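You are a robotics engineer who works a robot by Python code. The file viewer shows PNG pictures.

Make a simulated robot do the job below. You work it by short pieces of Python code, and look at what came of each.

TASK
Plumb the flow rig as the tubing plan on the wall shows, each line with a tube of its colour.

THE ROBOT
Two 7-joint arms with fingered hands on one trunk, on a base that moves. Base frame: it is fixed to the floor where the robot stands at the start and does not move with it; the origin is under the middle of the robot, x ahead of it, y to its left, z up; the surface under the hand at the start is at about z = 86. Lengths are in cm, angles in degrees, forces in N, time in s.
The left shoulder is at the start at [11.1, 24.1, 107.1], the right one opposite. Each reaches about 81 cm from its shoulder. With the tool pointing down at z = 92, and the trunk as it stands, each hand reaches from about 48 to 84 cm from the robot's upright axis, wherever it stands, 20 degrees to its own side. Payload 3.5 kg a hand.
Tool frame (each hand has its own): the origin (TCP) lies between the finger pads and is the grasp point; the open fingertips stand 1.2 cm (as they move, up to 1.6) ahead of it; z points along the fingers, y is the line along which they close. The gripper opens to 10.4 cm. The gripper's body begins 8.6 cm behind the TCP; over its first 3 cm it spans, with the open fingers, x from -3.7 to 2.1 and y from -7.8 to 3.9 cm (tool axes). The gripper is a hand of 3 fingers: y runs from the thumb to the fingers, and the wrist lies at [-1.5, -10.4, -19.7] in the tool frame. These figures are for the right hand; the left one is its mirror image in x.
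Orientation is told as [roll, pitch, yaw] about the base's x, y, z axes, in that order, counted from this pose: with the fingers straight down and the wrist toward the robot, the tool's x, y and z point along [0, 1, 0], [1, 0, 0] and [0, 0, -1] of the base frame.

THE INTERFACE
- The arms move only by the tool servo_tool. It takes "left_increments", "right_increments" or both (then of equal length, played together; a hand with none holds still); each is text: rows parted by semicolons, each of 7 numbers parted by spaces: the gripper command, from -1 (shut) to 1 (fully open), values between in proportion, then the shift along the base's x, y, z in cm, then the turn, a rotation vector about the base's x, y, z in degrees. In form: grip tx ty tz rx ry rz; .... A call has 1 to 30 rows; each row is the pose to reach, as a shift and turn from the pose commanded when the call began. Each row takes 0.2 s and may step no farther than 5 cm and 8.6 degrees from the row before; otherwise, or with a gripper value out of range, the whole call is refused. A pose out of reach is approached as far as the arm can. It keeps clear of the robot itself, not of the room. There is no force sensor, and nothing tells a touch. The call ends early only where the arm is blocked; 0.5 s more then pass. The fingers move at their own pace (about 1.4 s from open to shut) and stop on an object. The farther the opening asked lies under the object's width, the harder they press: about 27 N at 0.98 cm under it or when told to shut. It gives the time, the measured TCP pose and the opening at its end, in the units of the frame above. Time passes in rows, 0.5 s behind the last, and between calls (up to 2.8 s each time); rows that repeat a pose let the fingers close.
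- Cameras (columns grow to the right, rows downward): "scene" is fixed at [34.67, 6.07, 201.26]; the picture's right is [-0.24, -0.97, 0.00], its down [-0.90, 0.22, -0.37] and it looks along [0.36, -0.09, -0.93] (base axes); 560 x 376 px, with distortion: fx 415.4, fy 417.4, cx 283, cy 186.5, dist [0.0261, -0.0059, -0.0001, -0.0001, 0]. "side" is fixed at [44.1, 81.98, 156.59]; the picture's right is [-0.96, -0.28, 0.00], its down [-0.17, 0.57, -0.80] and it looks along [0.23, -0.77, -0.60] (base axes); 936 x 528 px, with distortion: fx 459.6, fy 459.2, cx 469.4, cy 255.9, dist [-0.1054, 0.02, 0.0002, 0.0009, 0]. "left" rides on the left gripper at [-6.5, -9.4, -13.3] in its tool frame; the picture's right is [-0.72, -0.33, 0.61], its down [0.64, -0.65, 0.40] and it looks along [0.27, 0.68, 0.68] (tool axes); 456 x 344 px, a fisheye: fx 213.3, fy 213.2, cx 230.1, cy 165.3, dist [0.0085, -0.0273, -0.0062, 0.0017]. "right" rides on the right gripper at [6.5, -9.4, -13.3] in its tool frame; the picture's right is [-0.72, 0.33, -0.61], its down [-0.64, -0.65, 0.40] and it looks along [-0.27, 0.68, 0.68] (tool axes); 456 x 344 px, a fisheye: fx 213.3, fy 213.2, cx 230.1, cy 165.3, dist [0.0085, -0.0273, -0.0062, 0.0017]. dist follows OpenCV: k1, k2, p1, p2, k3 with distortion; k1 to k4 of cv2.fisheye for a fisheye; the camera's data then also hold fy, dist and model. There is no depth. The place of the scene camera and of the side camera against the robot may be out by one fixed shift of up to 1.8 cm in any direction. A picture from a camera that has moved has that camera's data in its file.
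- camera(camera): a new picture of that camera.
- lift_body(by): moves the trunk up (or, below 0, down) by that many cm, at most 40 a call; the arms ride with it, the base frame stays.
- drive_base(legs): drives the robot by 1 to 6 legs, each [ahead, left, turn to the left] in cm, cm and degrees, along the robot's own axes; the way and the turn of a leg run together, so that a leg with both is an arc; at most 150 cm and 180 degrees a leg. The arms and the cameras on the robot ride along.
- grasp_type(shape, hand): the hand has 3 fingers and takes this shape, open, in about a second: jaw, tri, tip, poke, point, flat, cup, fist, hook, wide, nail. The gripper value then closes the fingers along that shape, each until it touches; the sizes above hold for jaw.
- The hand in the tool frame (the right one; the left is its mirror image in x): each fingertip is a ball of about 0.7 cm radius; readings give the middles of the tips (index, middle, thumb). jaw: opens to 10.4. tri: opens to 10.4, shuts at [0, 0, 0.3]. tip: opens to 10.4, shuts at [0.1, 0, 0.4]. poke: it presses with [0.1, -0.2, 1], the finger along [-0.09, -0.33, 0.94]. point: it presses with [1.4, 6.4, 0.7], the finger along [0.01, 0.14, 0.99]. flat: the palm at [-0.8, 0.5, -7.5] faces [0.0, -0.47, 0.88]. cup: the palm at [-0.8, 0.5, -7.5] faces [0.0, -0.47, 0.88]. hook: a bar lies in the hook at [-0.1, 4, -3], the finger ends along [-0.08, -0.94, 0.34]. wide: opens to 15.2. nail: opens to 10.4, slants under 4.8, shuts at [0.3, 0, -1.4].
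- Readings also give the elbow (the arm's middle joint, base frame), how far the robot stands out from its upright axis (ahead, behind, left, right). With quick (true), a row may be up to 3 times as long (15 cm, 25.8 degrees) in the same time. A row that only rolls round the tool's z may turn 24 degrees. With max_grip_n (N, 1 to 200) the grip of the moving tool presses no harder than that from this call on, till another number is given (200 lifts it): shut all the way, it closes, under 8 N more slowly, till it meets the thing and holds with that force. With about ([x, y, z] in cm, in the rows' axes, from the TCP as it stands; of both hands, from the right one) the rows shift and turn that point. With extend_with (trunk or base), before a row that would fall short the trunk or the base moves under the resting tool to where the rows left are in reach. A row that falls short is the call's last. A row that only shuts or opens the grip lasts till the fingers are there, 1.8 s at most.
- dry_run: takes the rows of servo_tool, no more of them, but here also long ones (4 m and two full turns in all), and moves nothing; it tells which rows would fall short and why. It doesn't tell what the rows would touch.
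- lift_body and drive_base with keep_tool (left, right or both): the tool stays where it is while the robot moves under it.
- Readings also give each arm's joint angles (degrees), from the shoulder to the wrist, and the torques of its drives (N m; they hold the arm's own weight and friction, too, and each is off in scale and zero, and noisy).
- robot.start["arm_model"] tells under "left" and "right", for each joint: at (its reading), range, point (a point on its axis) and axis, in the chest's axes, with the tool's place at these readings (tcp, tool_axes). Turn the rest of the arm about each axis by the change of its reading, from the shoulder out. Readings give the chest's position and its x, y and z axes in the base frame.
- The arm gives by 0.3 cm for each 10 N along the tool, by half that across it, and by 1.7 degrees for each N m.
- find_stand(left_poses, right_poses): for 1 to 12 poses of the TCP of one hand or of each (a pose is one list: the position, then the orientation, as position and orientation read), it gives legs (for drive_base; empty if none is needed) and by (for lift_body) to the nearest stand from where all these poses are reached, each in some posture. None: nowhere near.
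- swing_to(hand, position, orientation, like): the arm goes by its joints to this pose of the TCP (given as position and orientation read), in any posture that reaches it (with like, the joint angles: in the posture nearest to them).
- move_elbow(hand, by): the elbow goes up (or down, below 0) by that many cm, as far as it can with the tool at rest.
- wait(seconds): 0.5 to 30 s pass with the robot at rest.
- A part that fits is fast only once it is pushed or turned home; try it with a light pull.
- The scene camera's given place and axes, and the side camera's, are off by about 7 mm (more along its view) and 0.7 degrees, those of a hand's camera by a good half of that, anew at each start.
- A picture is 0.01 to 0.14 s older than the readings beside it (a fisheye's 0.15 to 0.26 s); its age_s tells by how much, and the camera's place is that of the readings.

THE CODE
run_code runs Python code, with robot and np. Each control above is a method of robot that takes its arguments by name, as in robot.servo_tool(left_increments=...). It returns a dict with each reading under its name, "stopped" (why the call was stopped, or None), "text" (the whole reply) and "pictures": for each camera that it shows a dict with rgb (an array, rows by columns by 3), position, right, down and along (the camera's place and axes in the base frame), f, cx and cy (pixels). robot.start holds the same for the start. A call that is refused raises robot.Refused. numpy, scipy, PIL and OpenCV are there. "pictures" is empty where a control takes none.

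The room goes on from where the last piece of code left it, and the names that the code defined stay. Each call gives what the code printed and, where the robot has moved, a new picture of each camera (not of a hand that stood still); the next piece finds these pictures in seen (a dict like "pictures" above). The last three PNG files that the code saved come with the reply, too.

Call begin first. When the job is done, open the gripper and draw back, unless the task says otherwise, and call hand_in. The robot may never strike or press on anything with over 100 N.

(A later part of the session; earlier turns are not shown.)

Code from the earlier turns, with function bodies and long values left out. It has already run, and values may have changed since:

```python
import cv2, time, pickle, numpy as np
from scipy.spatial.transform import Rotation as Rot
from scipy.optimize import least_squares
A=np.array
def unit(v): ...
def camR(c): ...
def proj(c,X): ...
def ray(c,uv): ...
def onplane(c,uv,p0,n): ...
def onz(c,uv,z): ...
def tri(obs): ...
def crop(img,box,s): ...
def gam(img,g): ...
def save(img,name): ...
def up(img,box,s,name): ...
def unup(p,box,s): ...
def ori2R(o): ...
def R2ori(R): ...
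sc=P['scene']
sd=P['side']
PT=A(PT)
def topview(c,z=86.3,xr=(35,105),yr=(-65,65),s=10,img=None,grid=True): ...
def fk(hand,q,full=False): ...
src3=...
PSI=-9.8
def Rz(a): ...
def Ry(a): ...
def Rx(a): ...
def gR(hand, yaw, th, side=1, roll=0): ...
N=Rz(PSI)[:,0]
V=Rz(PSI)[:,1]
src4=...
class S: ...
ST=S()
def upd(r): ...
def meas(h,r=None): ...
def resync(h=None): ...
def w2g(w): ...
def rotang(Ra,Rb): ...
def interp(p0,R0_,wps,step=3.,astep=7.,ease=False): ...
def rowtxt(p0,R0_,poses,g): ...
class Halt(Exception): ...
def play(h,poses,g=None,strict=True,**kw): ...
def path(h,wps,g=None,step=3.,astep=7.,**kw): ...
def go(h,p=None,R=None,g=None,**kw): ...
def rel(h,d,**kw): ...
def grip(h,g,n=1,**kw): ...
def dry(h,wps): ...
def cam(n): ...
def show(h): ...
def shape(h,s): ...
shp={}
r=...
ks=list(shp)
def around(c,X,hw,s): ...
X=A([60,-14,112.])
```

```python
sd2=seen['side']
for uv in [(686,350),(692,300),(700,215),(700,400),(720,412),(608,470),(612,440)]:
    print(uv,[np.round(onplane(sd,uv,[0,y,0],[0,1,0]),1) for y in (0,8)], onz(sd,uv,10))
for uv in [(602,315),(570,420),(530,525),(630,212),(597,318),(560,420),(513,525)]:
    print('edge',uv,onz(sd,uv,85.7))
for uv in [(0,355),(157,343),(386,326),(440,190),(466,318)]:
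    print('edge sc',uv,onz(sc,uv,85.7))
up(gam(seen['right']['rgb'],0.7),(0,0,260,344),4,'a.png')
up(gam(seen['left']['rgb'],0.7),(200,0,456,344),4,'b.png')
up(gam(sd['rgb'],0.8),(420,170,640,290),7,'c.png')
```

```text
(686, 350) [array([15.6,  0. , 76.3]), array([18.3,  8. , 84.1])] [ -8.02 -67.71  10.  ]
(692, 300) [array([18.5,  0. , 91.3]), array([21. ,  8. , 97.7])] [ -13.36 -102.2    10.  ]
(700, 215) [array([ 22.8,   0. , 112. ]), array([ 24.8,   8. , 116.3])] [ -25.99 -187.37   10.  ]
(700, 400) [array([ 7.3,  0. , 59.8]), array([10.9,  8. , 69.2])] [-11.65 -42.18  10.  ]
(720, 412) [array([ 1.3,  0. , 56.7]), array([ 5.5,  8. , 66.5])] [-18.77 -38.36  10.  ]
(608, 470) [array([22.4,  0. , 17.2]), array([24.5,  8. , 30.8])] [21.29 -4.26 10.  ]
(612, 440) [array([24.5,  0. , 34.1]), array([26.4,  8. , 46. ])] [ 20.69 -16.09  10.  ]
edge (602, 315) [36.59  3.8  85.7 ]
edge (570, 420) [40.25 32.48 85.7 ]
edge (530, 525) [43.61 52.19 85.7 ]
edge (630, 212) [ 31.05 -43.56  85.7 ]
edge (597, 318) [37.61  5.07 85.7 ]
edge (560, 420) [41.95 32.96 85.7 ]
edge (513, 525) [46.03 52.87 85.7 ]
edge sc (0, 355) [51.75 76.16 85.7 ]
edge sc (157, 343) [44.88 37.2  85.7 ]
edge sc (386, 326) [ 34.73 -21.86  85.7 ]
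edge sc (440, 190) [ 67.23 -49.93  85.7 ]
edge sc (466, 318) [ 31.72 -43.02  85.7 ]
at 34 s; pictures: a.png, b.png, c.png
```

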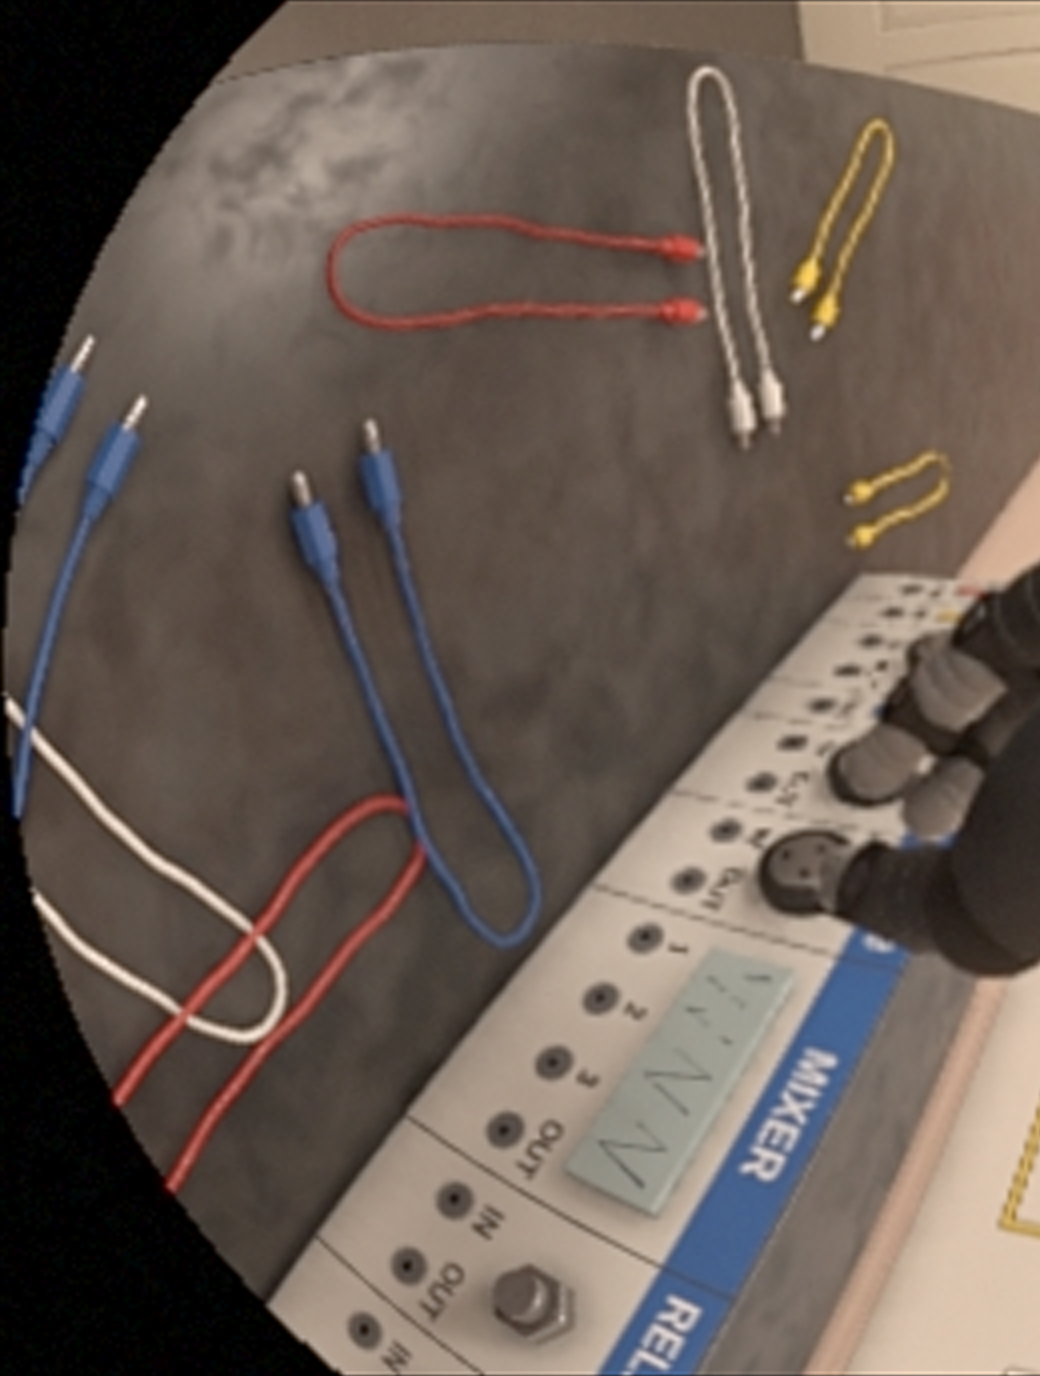

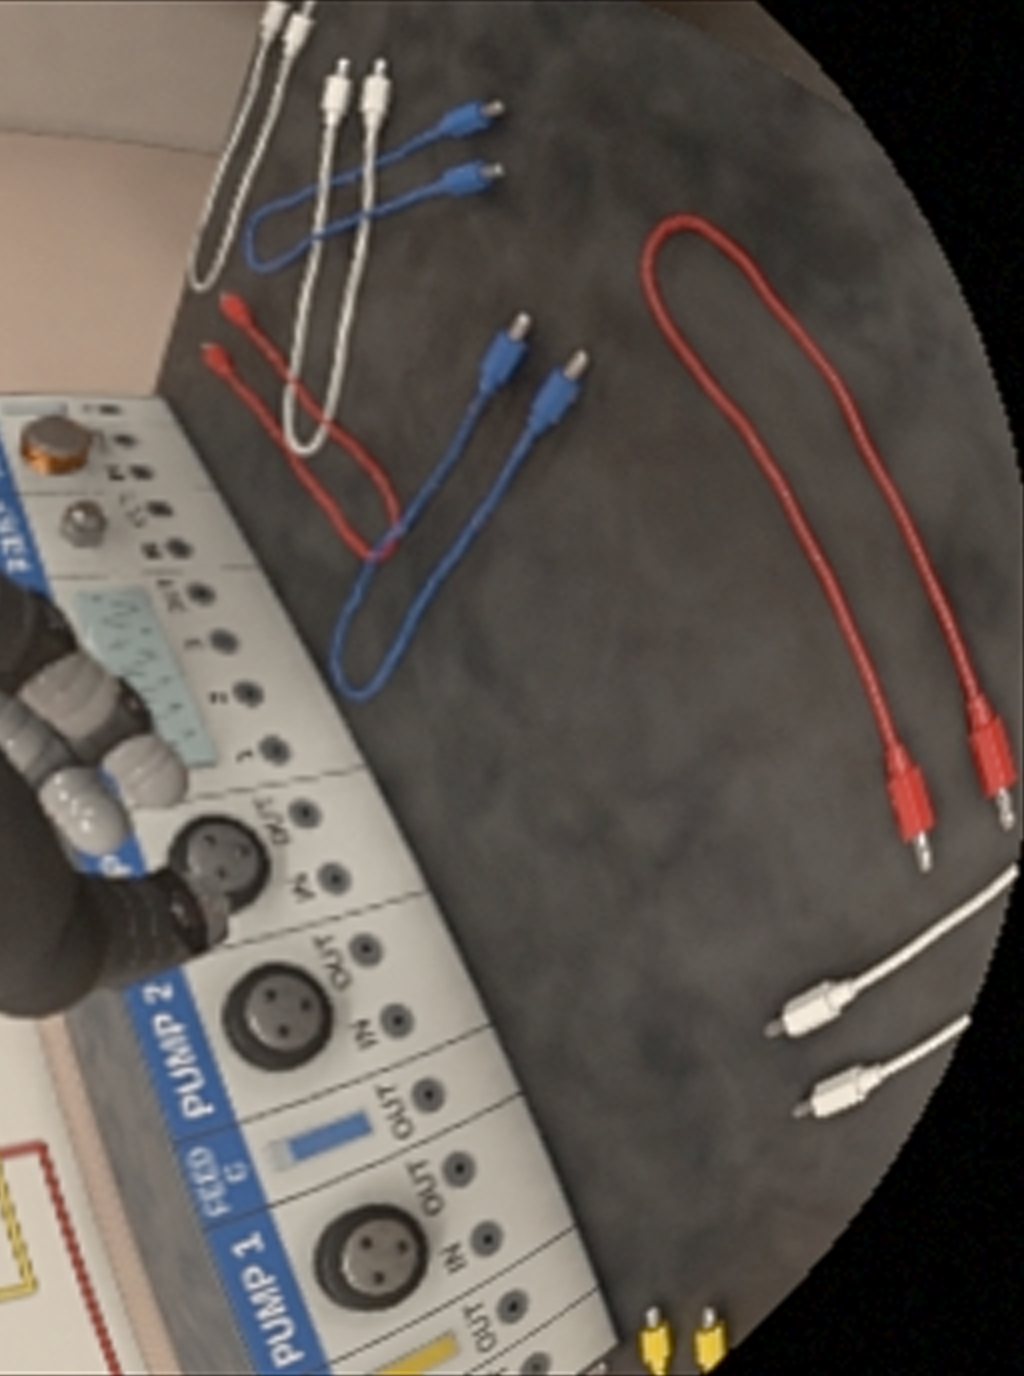

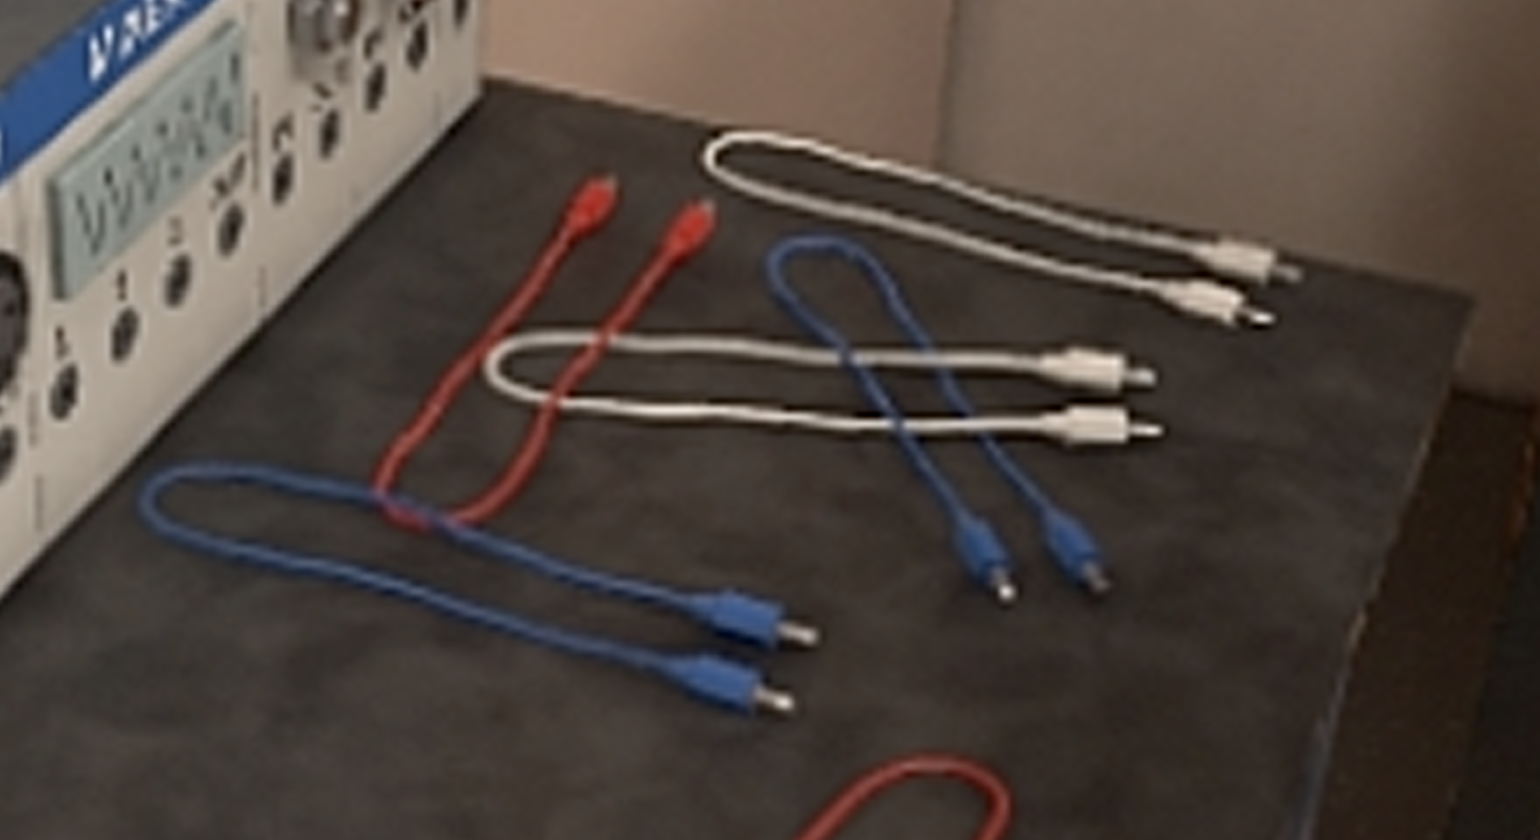

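```python
CAL=[cam('left'),cam('right')]
src5=r'''
def drive(legs,**kw):
    old=A(ST.r['robot x, y, heading'])
    r=upd(robot.drive_base(legs=legs,**kw)); resync()
    print('drive',r['stopped'],old,'->',r['robot x, y, heading'])
    if r['stopped']: print(r['text'][:400]); raise Halt()
    return r
def lift(by,**kw):
    r=upd(robot.lift_body(by=by,**kw)); resync()
    print('lift',r['stopped'],r['chest position'],r['chest axes'][0],r['trunk travel left (down, up)'])
    return r
def panelview(c,P0,N_,hw=(10,4),s=30,g=0.8):
    V_=np.cross([0,0,1],N_)
    vs=np.arange(-hw[0]*s,hw[0]*s+1)/s; zs=np.arange(-hw[1]*s,hw[1]*s+1)/s
    Vv,Zz=np.meshgrid(vs,zs)
    X=P0-Vv.ravel()[:,None]*V_-Zz.ravel()[:,None]*A([0,0,1.])
    uv=proj(c,X).astype(np.float32)
    return gam(cv2.remap(c['rgb'],uv[:,0].reshape(Vv.shape),uv[:,1].reshape(Vv.shape),cv2.INTER_CUBIC),g)
'''
open('lib5.py','w').write(src5); exec(src5)
drive([[0,0,-10],[9,0,0]])
show('left'); show('right')
CAL+=[cam('left'),cam('right')]
go('right',PT[10]-7*N+A([0,0,5]),gR('right',PSI,40)); show('right')
go('left',PT[4]-7*N+A([0,0,5]),gR('left',PSI,40)); show('left')
CAL+=[cam('left'),cam('right')]
save(np.vstack([panelview(CAL[-2],PT[3],N,(20,6),40),panelview(CAL[-1],PT[11],N,(20,6),40)]),'a.png')
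```

```text
drive None [0.03 0.25 0.3 ] -> [8.79, -1.52, -10.0]
left p [69.79, -2.25, 111.79] o [39.9, -0.2, -100.3] w 1.52 q [121.1, 39.6, -72.3, 96.1, 96.2, -64.6, -41.6] el [50.35, 32.75, 115.12] | base [8.79, -1.52, -10.0] chest [17.86, -3.17, 107.58] [0.9522, -0.1694, -0.2541] t 36.4
right p [65.71, -25.73, 111.98] o [-40.0, -0.3, 79.9] w 1.32 q [125.2, 45.7, -78.0, 96.7, 102.5, -62.0, -46.9] el [33.43, -50.18, 115.67] | base [8.79, -1.52, -10.0] chest [17.86, -3.17, 107.58] [0.9522, -0.1694, -0.2541] t 36.4
right p [75.1, -14.17, 96.69] o [-40.0, 0.2, 80.2] w 1.32 q [109.7, 24.2, -87.2, 83.8, 82.6, -44.2, -39.7] el [42.34, -41.55, 109.84] | base [8.82, -1.53, -10.0] chest [17.9, -3.18, 107.85] [0.9527, -0.1695, -0.2521] t 38.7
left p [79.57, 12.25, 96.48] o [40.0, -0.2, -99.9] w 1.52 q [99.2, 55.4, -71.4, 85.7, 105.3, -54.8, -78.3] el [47.21, 39.48, 106.21] | base [8.82, -1.53, -10.0] chest [17.95, -3.27, 107.58] [0.9521, -0.1694, -0.2547] t 40.9
at 41 s; pictures: scene, right, left, side, a.png
```

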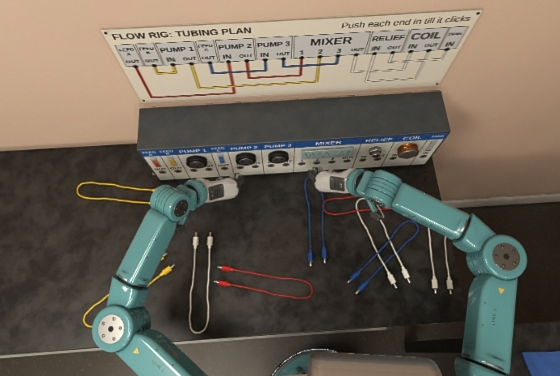

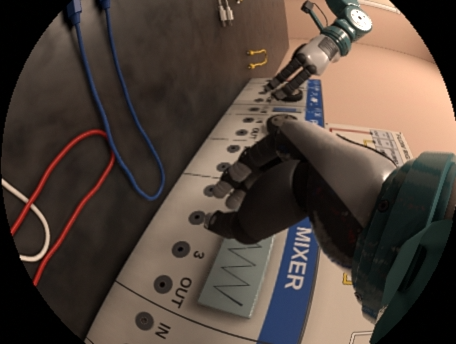

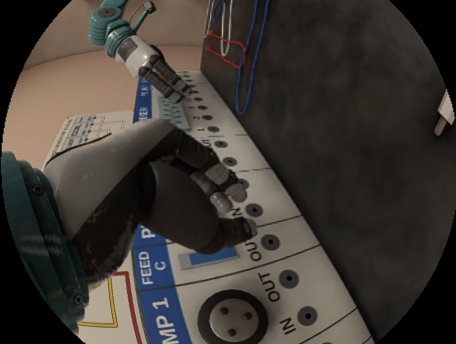

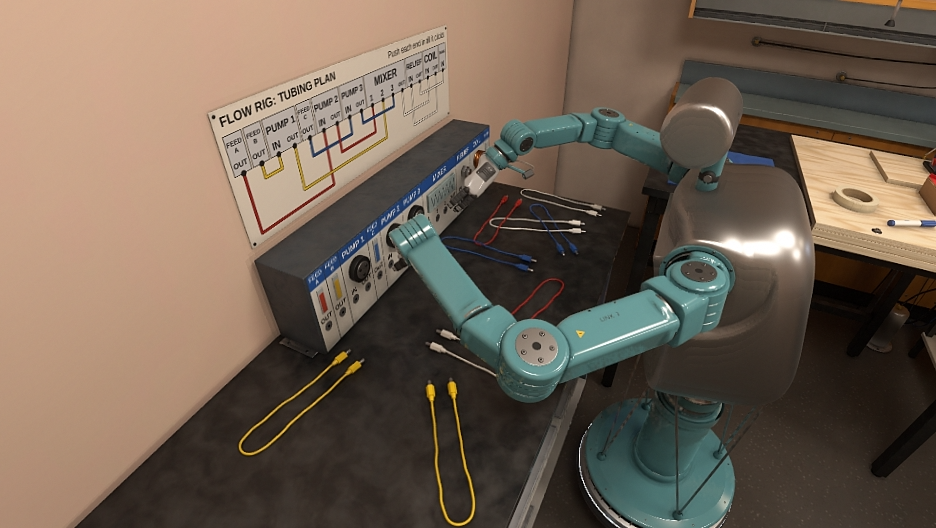

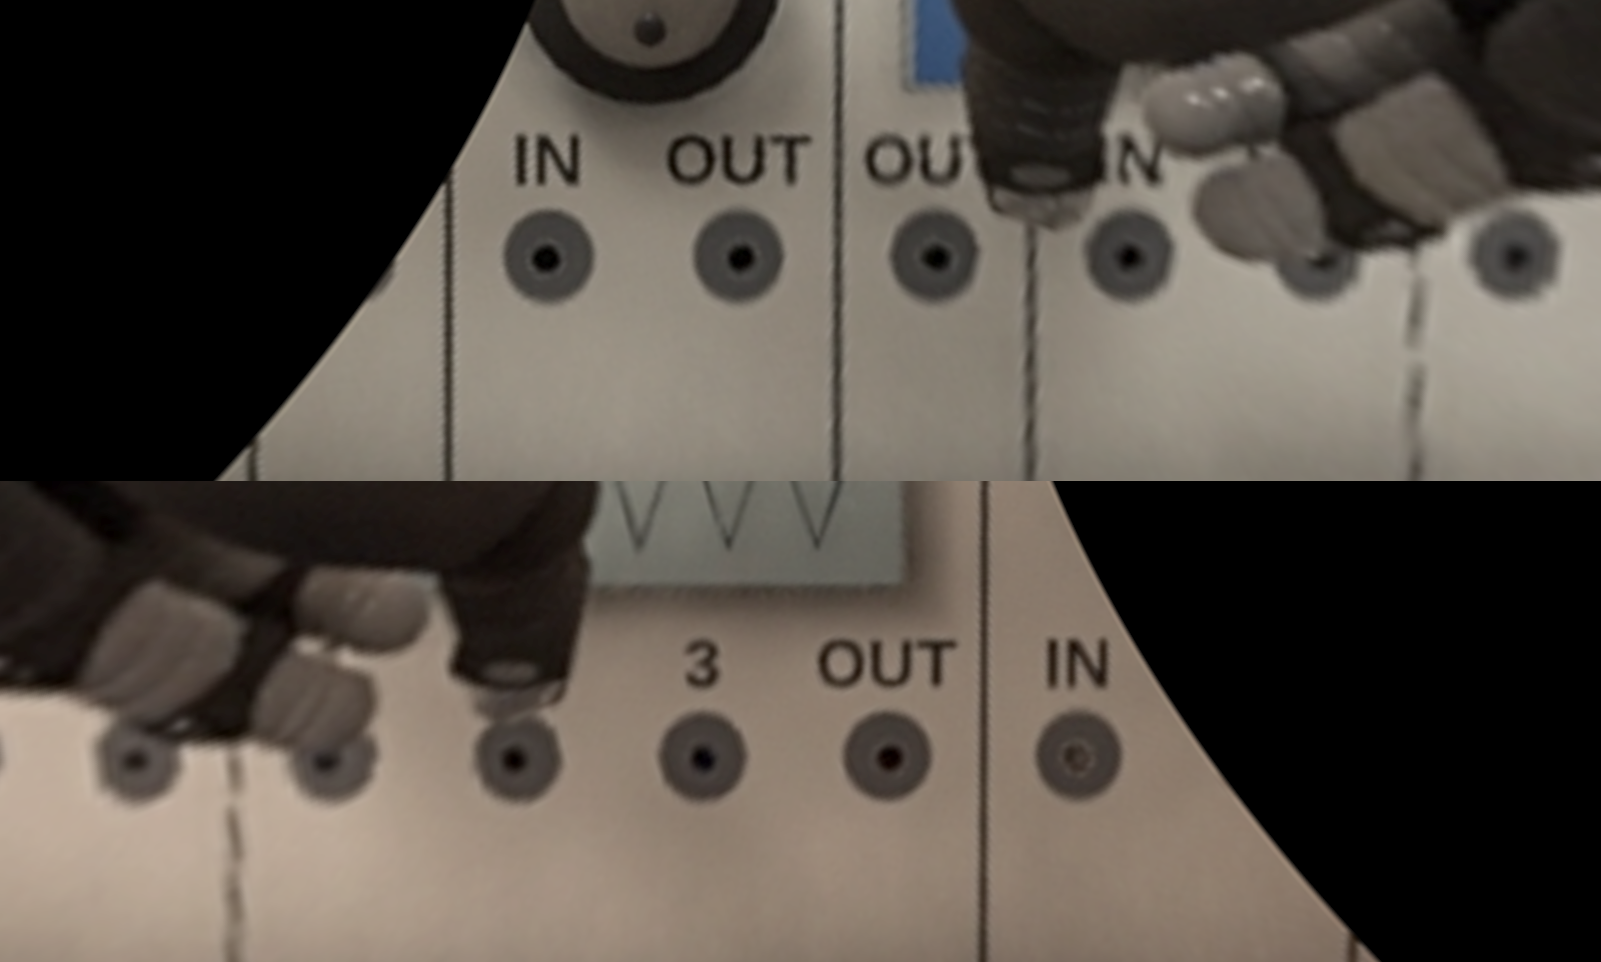

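```python
Z=A([0,0,1.])
def P_(i,d,v,z): return PT[i]-d*N+v*V+z*Z
posesR=[(P_(12,10,0,8),gR('right',PSI,55)),(P_(14,10,0,6),gR('right',PSI-25,40)),(P_(13,14,0,3),gR('right',PSI-30,15)),
 (P_(11,16,0,5),gR('right',PSI-60,10)),(P_(10,20,0,12),gR('right',PSI-45,30,roll=-15)),(P_(10,10,0,4),gR('right',PSI+15,35,roll=15)),(P_(12,9,0,3),gR('right',PSI,30)),(P_(13,20,0,15),gR('right',PSI,40))]
posesL=[(P_(4,10,0,8),gR('left',PSI,55)),(P_(2,10,0,6),gR('left',PSI+25,40)),(P_(3,14,0,3),gR('left',PSI+30,15)),
 (P_(5,16,0,5),gR('left',PSI+60,10)),(P_(6,20,0,12),gR('left',PSI+45,30,roll=15)),(P_(6,10,0,4),gR('left',PSI-15,35,roll=-15)),(P_(4,9,0,3),gR('left',PSI,30)),(P_(3,20,0,15),gR('left',PSI,40))]
for h,ps_ in [('right',posesR),('left',posesL)]:
    for p,R in ps_:
        t=dry(h,[(p,R)])['text']
        if not t.startswith('every'): print('skip',t[:200]); continue
        go(h,p,R); upd(robot.wait(seconds=0.5)); CAL.append(cam(h)); print(h,meas(h)[0]-p,np.degrees(Rot.from_matrix(meas(h)[1]@R.T).as_rotvec()))
ims=[panelview(c,PT[8]-1.2*N,N,(42,4),16) for c in CAL]
save(np.vstack(ims[:11]),'a.png'); save(np.vstack(ims[11:]),'b.png')
for c in CAL:
    p,R=c['tool']; print(c['name'],R.T@(c['position']-p),np.round(R.T@c['along'],4),c['age_s'])
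```

```text
right [-0.2   0.17 -0.11] [ 0.25  0.26 -0.1 ]
right [ 0.1   0.11 -0.25] [-0.17 -0.25 -0.1 ]
right [-0.3   0.15 -0.14] [-0.28 -0.03  0.1 ]
right [-0.05  0.09 -0.1 ] [-0.06 -0.13 -0.  ]
right [ 0.05  0.16 -0.21] [ 0.02  0.14 -0.23]
right [ 0.03  0.12 -0.19] [ 0.08  0.2  -0.05]
right [ 0.24  0.22 -0.27] [-0.03 -0.2  -0.1 ]
right [ 0.11  0.05 -0.17] [-0.16  0.23 -0.1 ]
left [-0.03 -0.01  0.11] [0.17 0.38 0.2 ]
left [ 0.22 -0.12 -0.04] [-0.29 -0.08  0.2 ]
left [0.13 0.11 0.04] [ 0.15  0.16 -0.2 ]
left [ 0.02 -0.03  0.07] [ 0.01 -0.14  0.2 ]
left [-0.01 -0.11  0.15] [-0.19  0.1  -0.05]
left [-0.14 -0.01  0.02] [0.3  0.18 0.02]
left [ 0.3  -0.05  0.17] [-0.16  0.23 -0.  ]
left [0.18 0.24 0.27] [ 0.08 -0.12  0.1 ]
left [ -6.57  -9.4  -13.31] [0.27 0.68 0.68] 0.194
right [  6.4   -9.34 -13.46] [-0.27  0.68  0.68] 0.17
left [ -6.41  -9.52 -13.45] [0.27 0.68 0.68] 0.18
right [  6.69  -9.32 -13.16] [-0.27  0.68  0.68] 0.156
left [ -6.53  -9.6  -13.43] [0.27 0.68 0.68] 0.179
right [  6.53  -9.3  -13.11] [-0.27  0.68  0.68] 0.155
right [  6.5   -9.44 -13.1 ] [-0.27  0.68  0.68] 0.184
right [  6.7   -9.45 -13.26] [-0.27  0.68  0.68] 0.186
right [  6.45  -9.3  -13.24] [-0.27  0.68  0.68] 0.155
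right [  6.58  -9.22 -13.27] [-0.27  0.68  0.68] 0.158
right [  6.56  -9.46 -13.23] [-0.27  0.68  0.68] 0.177
right [  6.56  -9.52 -13.17] [-0.27  0.68  0.68] 0.18
right [  6.57  -9.52 -13.23] [-0.27  0.68  0.68] 0.183
right [  6.57  -9.42 -13.27] [-0.27  0.69  0.68] 0.169
left [ -6.47  -9.48 -13.3 ] [0.27 0.68 0.68] 0.194
left [ -6.46  -9.51 -13.42] [0.27 0.68 0.68] 0.18
left [ -6.61  -9.42 -13.42] [0.27 0.68 0.68] 0.199
left [ -6.49  -9.58 -13.3 ] [0.27 0.68 0.68] 0.201
left [ -6.51  -9.51 -13.32] [0.27 0.68 0.68] 0.204
left [ -6.46  -9.47 -13.41] [0.27 0.68 0.68] 0.174
left [ -6.52  -9.37 -13.34] [0.27 0.68 0.68] 0.176
left [ -6.57  -9.31 -13.38] [0.27 0.68 0.68] 0.179
at 74 s; pictures: scene, right, left, side, a.png, b.png
```

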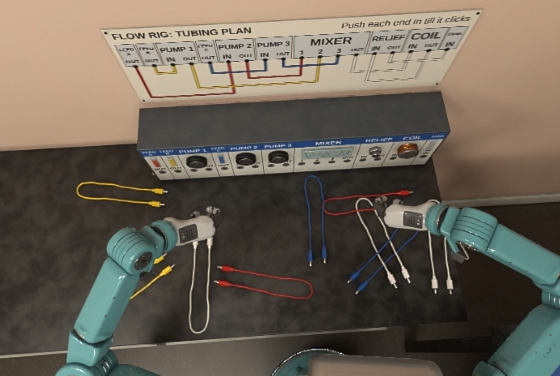

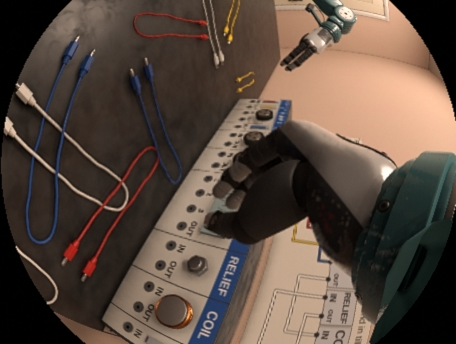

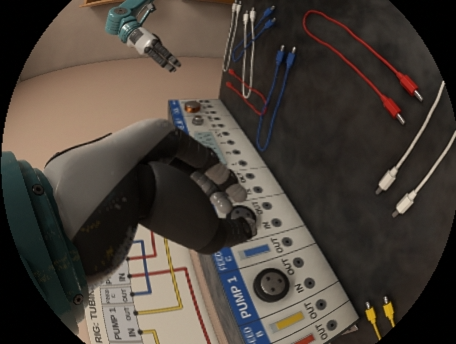

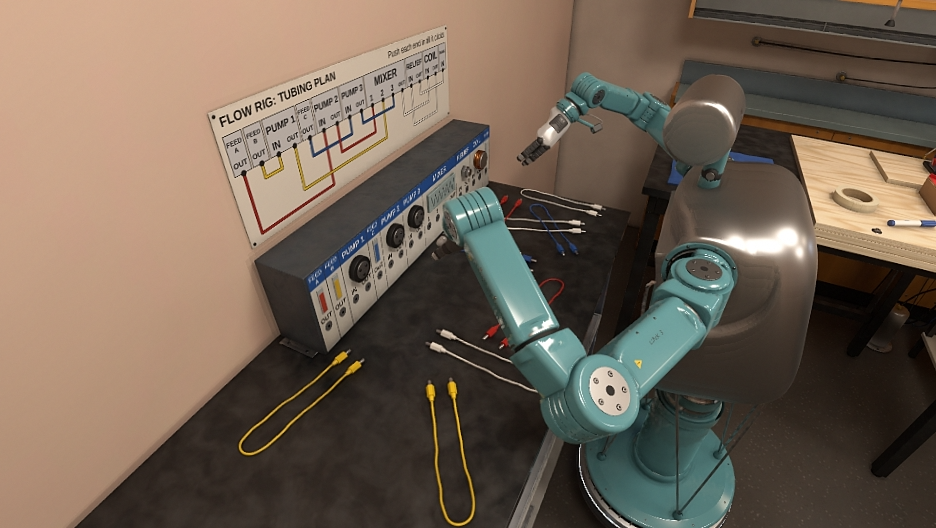

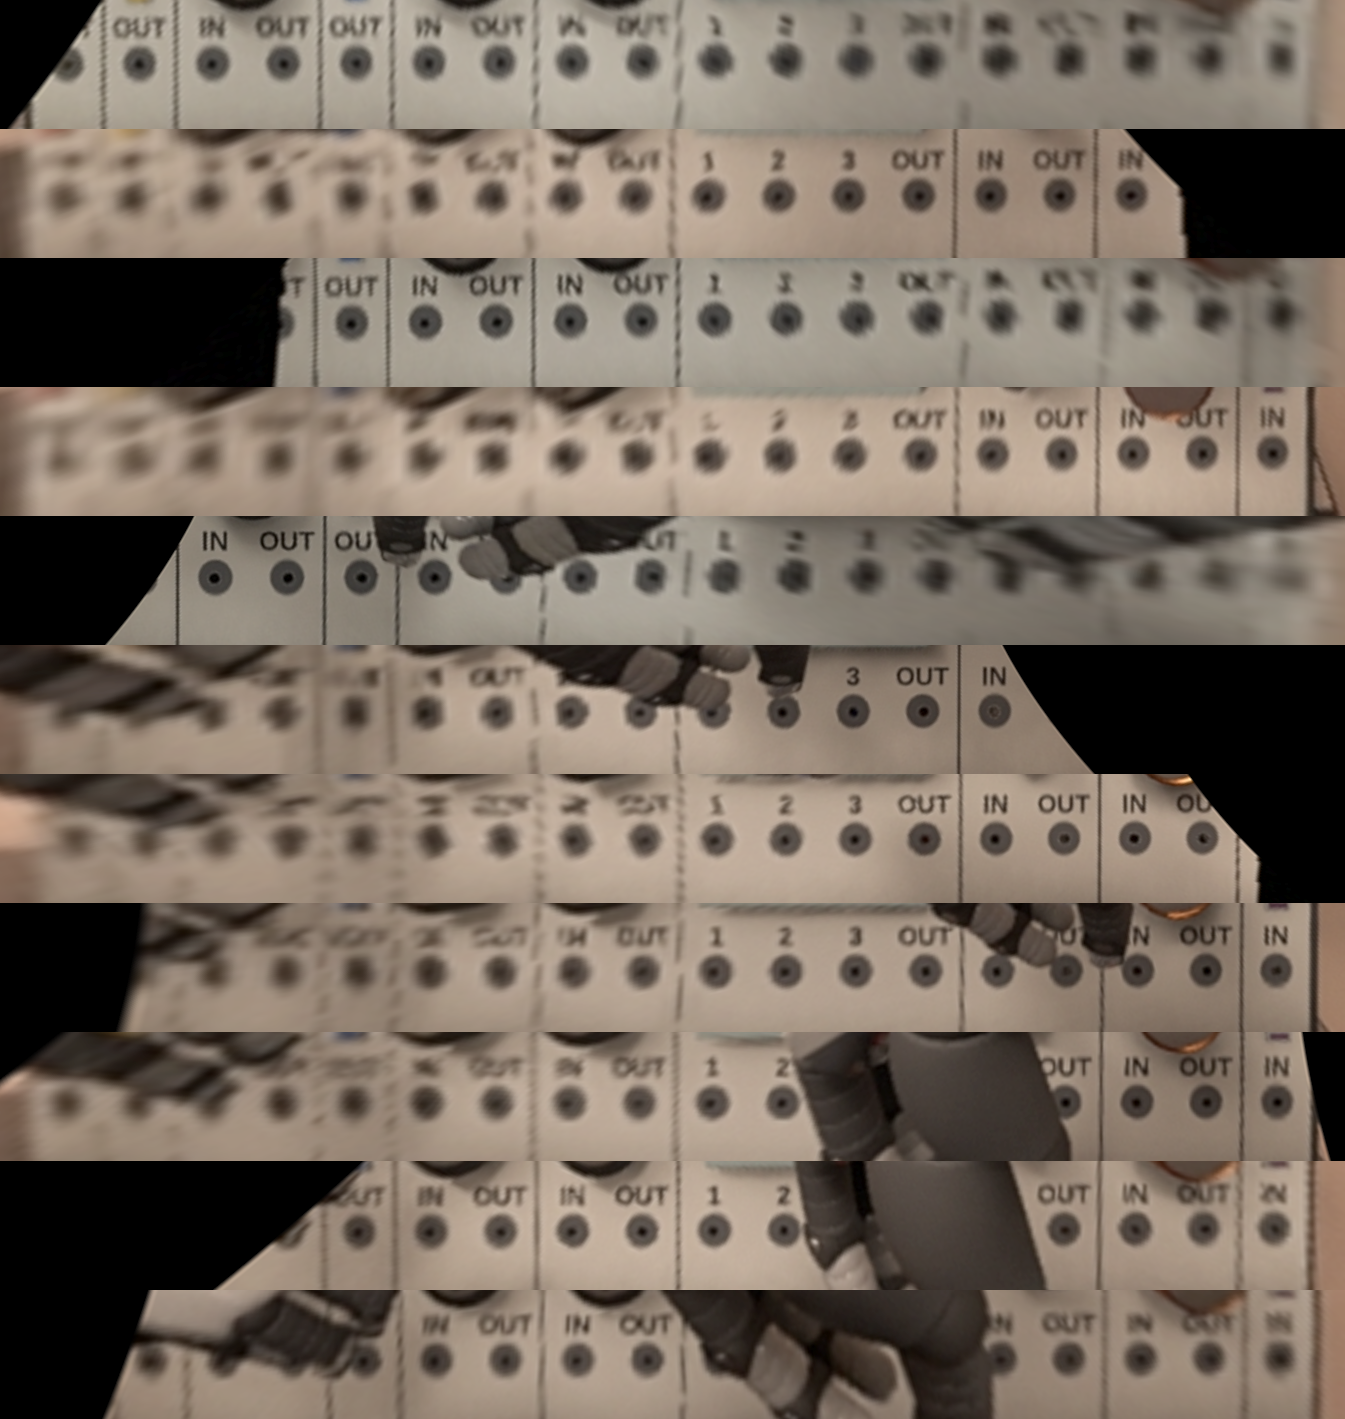

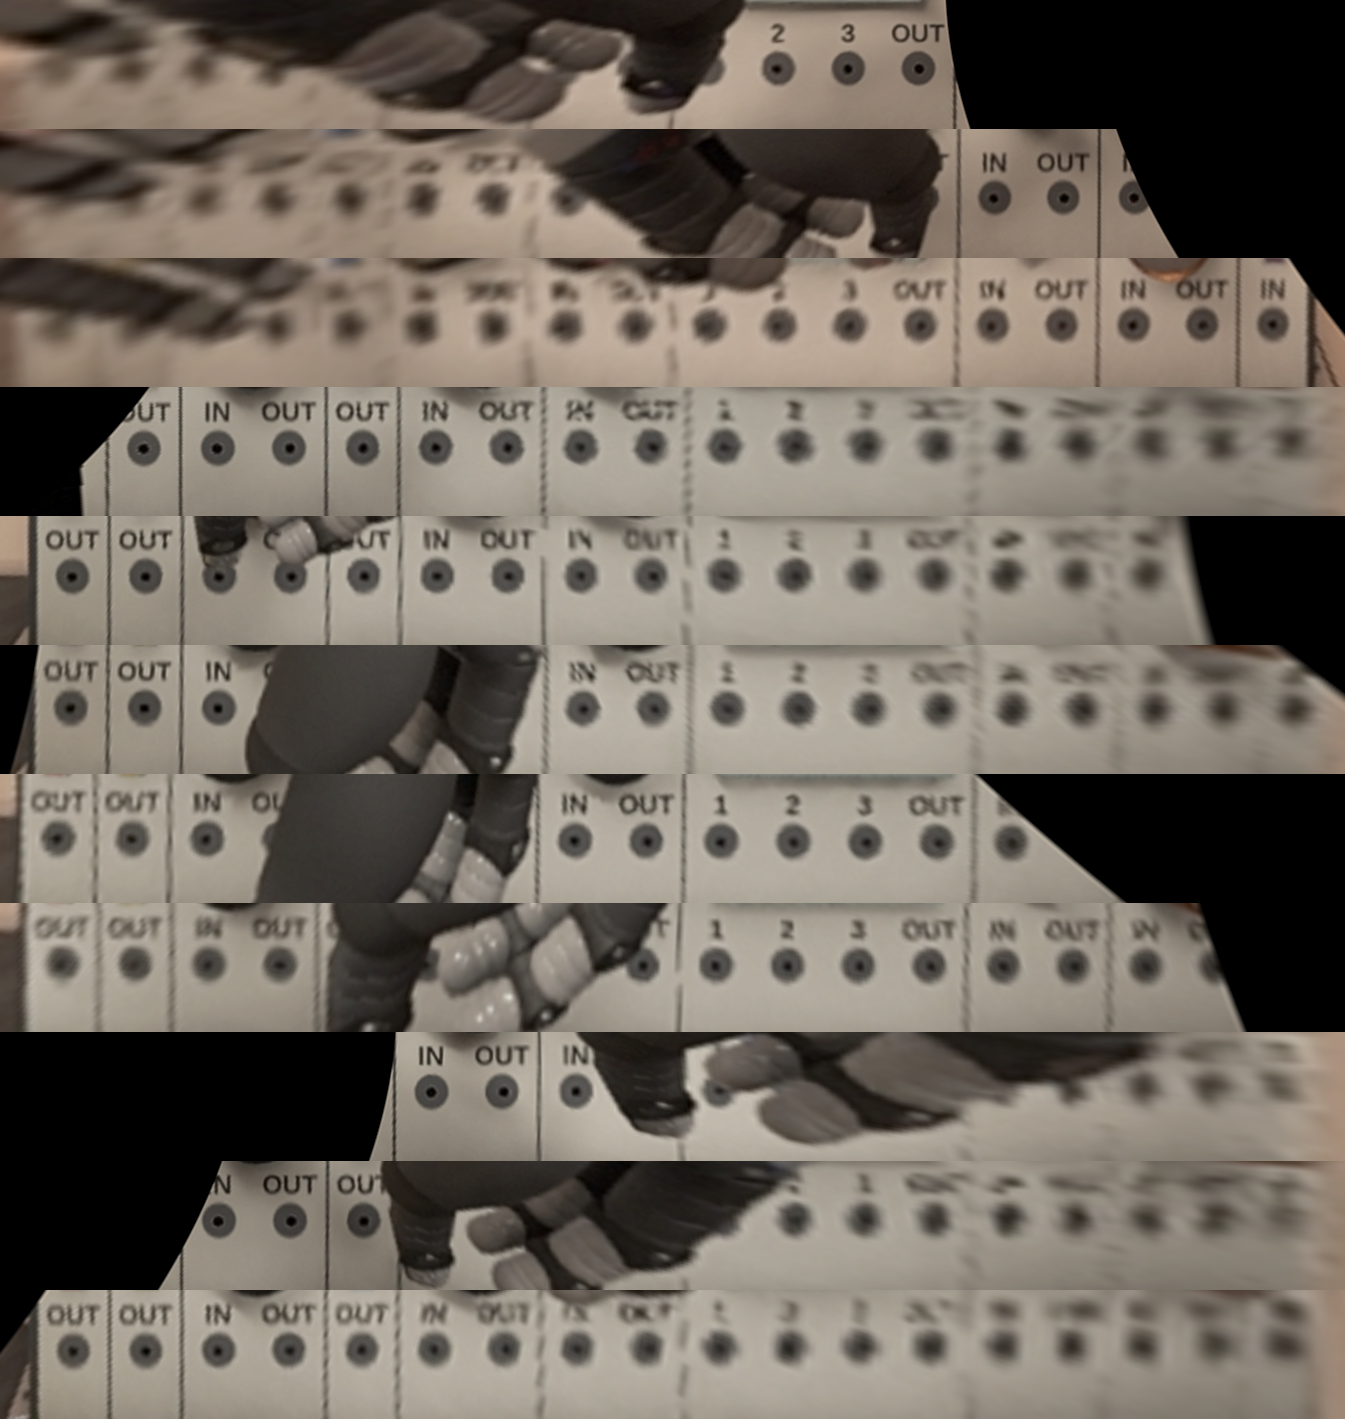

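```python
src6=r'''
def findport(c,X0,N_,s=20):
    V_=np.cross([0,0,1],N_)
    u=proj(c,X0); H,W=c['rgb'].shape[:2]
    if not(8<u[0]<W-8 and 8<u[1]<H-8): return None
    im=panelview(c,X0,N_,(2.2,2.0),s,1.0).astype(float).mean(2)
    bg=np.percentile(im,75); 
    if bg<60: return None
    cy,cx=A(im.shape)//2
    yy,xx=np.mgrid[:im.shape[0],:im.shape[1]]
    dk=np.percentile(im[np.hypot(xx-cx,yy-cy)<1.0*s],40)
    if dk>0.75*bg: return None
    m=(im<(bg+dk)/2).astype(np.uint8)
    m=cv2.morphologyEx(m,cv2.MORPH_OPEN,np.ones((7,7),np.uint8))
    n,lab,st,ce=cv2.connectedComponentsWithStats(m)
    best=None
    for k in range(1,n):
        d=np.hypot(*(ce[k]-[cx,cy]))/s; a=st[k,4]/s/s
        if d<1.1 and 2.6<a<4.3 and abs(st[k,2]/s-2.1)<0.35 and abs(st[k,3]/s-2.1)<0.35: best=k
    if best is None: return None
    px,py=ce[best]
    for it in range(3):
        r=np.hypot(xx-px,yy-py)/s
        ring=(r>1.3)&(r<1.55); 
        if ring.sum()<50: return None
        bgl=np.median(im[ring]); 
        if (im[ring]<0.75*bgl).mean()>0.04: return None
        dkl=np.median(im[(r>0.5)&(r<0.8)])
        w=np.clip(((bgl-im)/(bgl-dkl)-0.2)/0.6,0,1)*(r<1.4); w[r<0.6]=1
        px,py=(w*xx).sum()/w.sum(),(w*yy).sum()/w.sum()
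    X=X0-(px-cx)/s*V_-(py-cy)/s*A([0,0,1.])
    return proj(c,X)
def adj(c,x):
    d=dict(c); R=camR(c); d['position']=c['position']+R@x[:3]
    R2=R@Rot.from_rotvec(np.radians(x[3:6])).as_matrix()
    d['right'],d['down'],d['along']=R2.T; return d
'''
open('lib6.py','w').write(src6); exec(src6)
ab=np.polyfit(np.arange(18),PT,1); PT0=ab[1]+np.arange(18)[:,None]*ab[0]-1.0*N
OBS=[]
for k,c in enumerate(CAL):
    for i in range(18):
        if np.linalg.norm(c['position']-PT0[i])>48: continue
        u=findport(c,PT0[i],N)
        if u is not None: OBS.append((k,i,u))
print(len(OBS))
def ports(x): return x[:3]-np.arange(18)[:,None]*x[4]*Rz(x[3])[:,1]
def res(x,pr=True):
    Pp=ports(x); out=[]
    cs=[adj(c,x[5:11] if c['name']=='left' else x[11:17]) for c in CAL]
    for k,i,u in OBS: out+=list(proj(cs[k],Pp[i])-u)
    if pr: out+=list(x[5:17]/0.4*0.2)
    return A(out)
x0=np.r_[PT0[0],PSI,4.45,np.zeros(12)]
so=least_squares(res,x0,loss='soft_l1',f_scale=0.3); x=so.x
print(np.round(x,3)); r=res(x,False).reshape(-1,2); print('rms',r.std(0))
for k in range(len(CAL)):
    m=A([o[0]==k for o in OBS]); print(k,CAL[k]['name'],m.sum(),r[m].mean(0),r[m].std(0))
print(np.sqrt(np.diag(np.linalg.inv(so.jac.T@so.jac)))*r.std())
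```

```text
12
[88.41 29.98 91.93 -9.8   4.5  -0.01 -0.08 -0.04  0.36 -0.25  0.25  0.    0.    0.    0.    0.    0.  ]
rms [0.23 0.12]
code10:59: RuntimeWarning: Mean of empty slice.
  m=A([o[0]==k for o in OBS]); print(k,CAL[k]['name'],m.sum(),r[m].mean(0),r[m].std(0))
numpy/_core/_methods.py:136: RuntimeWarning: invalid value encountered in divide
  ret = um.true_divide(
numpy/_core/_methods.py:222: RuntimeWarning: Degrees of freedom <= 0 for slice
  ret = _var(a, axis=axis, dtype=dtype, out=out, ddof=ddof,
numpy/_core/_methods.py:180: RuntimeWarning: invalid value encountered in divide
  arrmean = um.true_divide(arrmean, div, out=arrmean,
numpy/_core/_methods.py:211: RuntimeWarning: invalid value encountered in divide
  ret = um.true_divide(
0 left 0 [nan nan] [nan nan]
1 right 0 [nan nan] [nan nan]
2 left 0 [nan nan] [nan nan]
3 right 0 [nan nan] [nan nan]
4 left 3 [-0.08  0.04] [0.03 0.07]
5 right 0 [nan nan] [nan nan]
6 right 0 [nan nan] [nan nan]
7 right 0 [nan nan] [nan nan]
8 right 0 [nan nan] [nan nan]
9 right 0 [nan nan] [nan nan]
10 right 0 [nan nan] [nan nan]
11 right 0 [nan nan] [nan nan]
12 right 0 [nan nan] [nan nan]
13 right 0 [nan nan] [nan nan]
14 left 2 [-0.04  0.01] [0.   0.01]
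15 left 2 [ 0.1  -0.05] [0.02 0.05]
16 left 4 [-0.05 -0.02] [0.08 0.19]
17 left 0 [nan nan] [nan nan]
18 left 0 [nan nan] [nan nan]
19 left 0 [nan nan] [nan nan]
20 left 1 [ 0.76 -0.08] [0. 0.]
21 left 0 [nan nan] [nan nan]
[0.32 0.39 0.12 0.44 0.05 0.18 0.18 0.15 0.31 0.26 0.14 0.38 0.38 0.38 0.38 0.38 0.38]
at 74 s; pictures: none, as the robot has not moved
```

```python
PT0=ports(x)
for it in range(2):
    OBS=[]
    for k,c in enumerate(CAL):
        c2=adj(c,x[5:11] if c['name']=='left' else x[11:17])
        for i in range(18):
            if np.linalg.norm(c['position']-PT0[i])>48: continue
            u=findport(c2,PT0[i],N)
            if u is not None: OBS.append((k,i,u))
    print(len(OBS))
    so=least_squares(res,x,loss='soft_l1',f_scale=0.3); x=so.x; PT0=ports(x)
print(np.round(x,3)); r=res(x,False).reshape(-1,2); print('rms',r.std(0))
for k in range(len(CAL)):
    m=A([o[0]==k for o in OBS]); 
    if m.any(): print(k,CAL[k]['name'],m.sum(),r[m].mean(0),r[m].std(0))
print(np.sqrt(np.diag(np.linalg.inv(so.jac.T@so.jac)))*r.std())
save(np.hstack([panelview(CAL[k],PT0[i],N,(2.2,2),60,1.0) for k,i in [(4,2),(4,3),(5,11),(5,12),(0,3),(1,13)]]),'a.png')
```

```text
108
161
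[87.95 29.74 91.93 -9.59  4.4  -0.07 -0.14  0.49  0.36  0.15 -0.18  0.45 -0.18 -0.73 -0.33 -0.23  0.09]
rms [0.39 0.48]
0 left 5 [-0.56  0.09] [0.07 0.21]
1 right 8 [-0.3 -0.1] [0.17 0.2 ]
2 left 9 [ 0.14 -0.09] [0.31 0.4 ]
3 right 8 [0.06 0.24] [0.16 0.23]
4 left 7 [-0.31 -0.36] [0.23 0.69]
5 right 7 [-0.45 -0.29] [0.26 0.34]
6 right 11 [ 0.53 -0.32] [0.24 0.41]
7 right 9 [0.38 0.3 ] [0.1  0.43]
8 right 7 [-0.11 -0.17] [0.14 0.26]
9 right 8 [-0.16  0.76] [0.13 0.39]
10 right 6 [-0.29 -0.02] [0.17 0.23]
11 right 3 [ 0.41 -0.49] [0.15 0.46]
12 right 4 [-0.18 -0.3 ] [0.38 0.35]
13 right 9 [-0.01  0.11] [0.15 0.21]
14 left 11 [0.08 0.4 ] [0.21 0.27]
15 left 9 [ 0.59 -0.45] [0.06 0.21]
16 left 8 [-0.51  0.53] [0.08 0.27]
17 left 9 [-0.31 -0.56] [0.23 0.25]
18 left 8 [-0.08 -0.19] [0.06 0.24]
19 left 3 [ 0.39 -0.07] [0.25 0.5 ]
20 left 4 [0.4  0.21] [0.19 0.17]
21 left 8 [0.24 0.15] [0.17 0.28]
[0.07 0.07 0.06 0.09 0.01 0.08 0.06 0.05 0.09 0.09 0.07 0.07 0.06 0.05 0.09 0.08 0.07]
at 74 s; pictures: a.png
```

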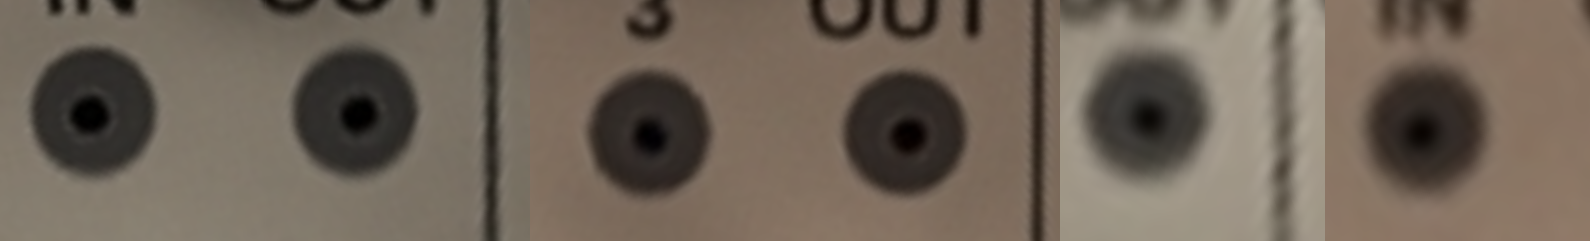

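```python
XC={'left':x[5:11].copy(),'right':x[11:17].copy(),'scene':np.zeros(6),'side':np.zeros(6)}
PT=ports(x); PSI=x[3]; N=Rz(PSI)[:,0]; V=Rz(PSI)[:,1]
cam0=cam
def cam(n):
    c=cam0(n); d=adj(c,XC[n]); d['raw']=c; return d
CA=[adj(c,XC[c['name']]) for c in CAL]
for c in CAL[4:10]:
    p,R=c['tool']; print(np.round(R.T@camR(c),4).ravel().tolist())
shape('left','tip'); shape('right','tip'); grip('right',-0.5); grip('left',-0.5)
VW=[]
for p,R in [([75,13,93],gR('left',PSI,35)),([76,14,91],gR('left',PSI,40,roll=-10)),([70,20,93],gR('left',PSI,40)),([69,19,96],gR('left',PSI+40,20))]:
    go('left',p,R); upd(robot.wait(seconds=0.5)); VW.append(cam('left'))
def around(c,X,hw,s,g=0.8):
    u=proj(c,X); return gam(crop(c['rgb'],(u[0]-hw,u[1]-hw,u[0]+hw,u[1]+hw),s),g)
save(np.vstack([np.hstack([topview(c,86.7,(62,74),(16,28),33,grid=False) for c in VW]),np.hstack([around(c,A([68,22,86.7]),66,3) for c in VW])]),'a.png')
```

```text
[-0.7203, 0.6402, 0.2671, -0.326, -0.6523, 0.6843, 0.6124, 0.4059, 0.6784]
[-0.7191, -0.6407, -0.2688, 0.3266, -0.6532, 0.683, -0.6134, 0.4034, 0.679]
[-0.7186, -0.6416, -0.2683, 0.3274, -0.6524, 0.6836, -0.6136, 0.4033, 0.6788]
[-0.7202, -0.6401, -0.2672, 0.3258, -0.6523, 0.6844, -0.6126, 0.4059, 0.6783]
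[-0.7205, -0.6397, -0.2678, 0.3262, -0.6532, 0.6833, -0.6119, 0.405, 0.6794]
[-0.7177, -0.6423, -0.2692, 0.3266, -0.6517, 0.6845, -0.6152, 0.4033, 0.6775]
at 89 s; pictures: scene, right, left, side, a.png
```

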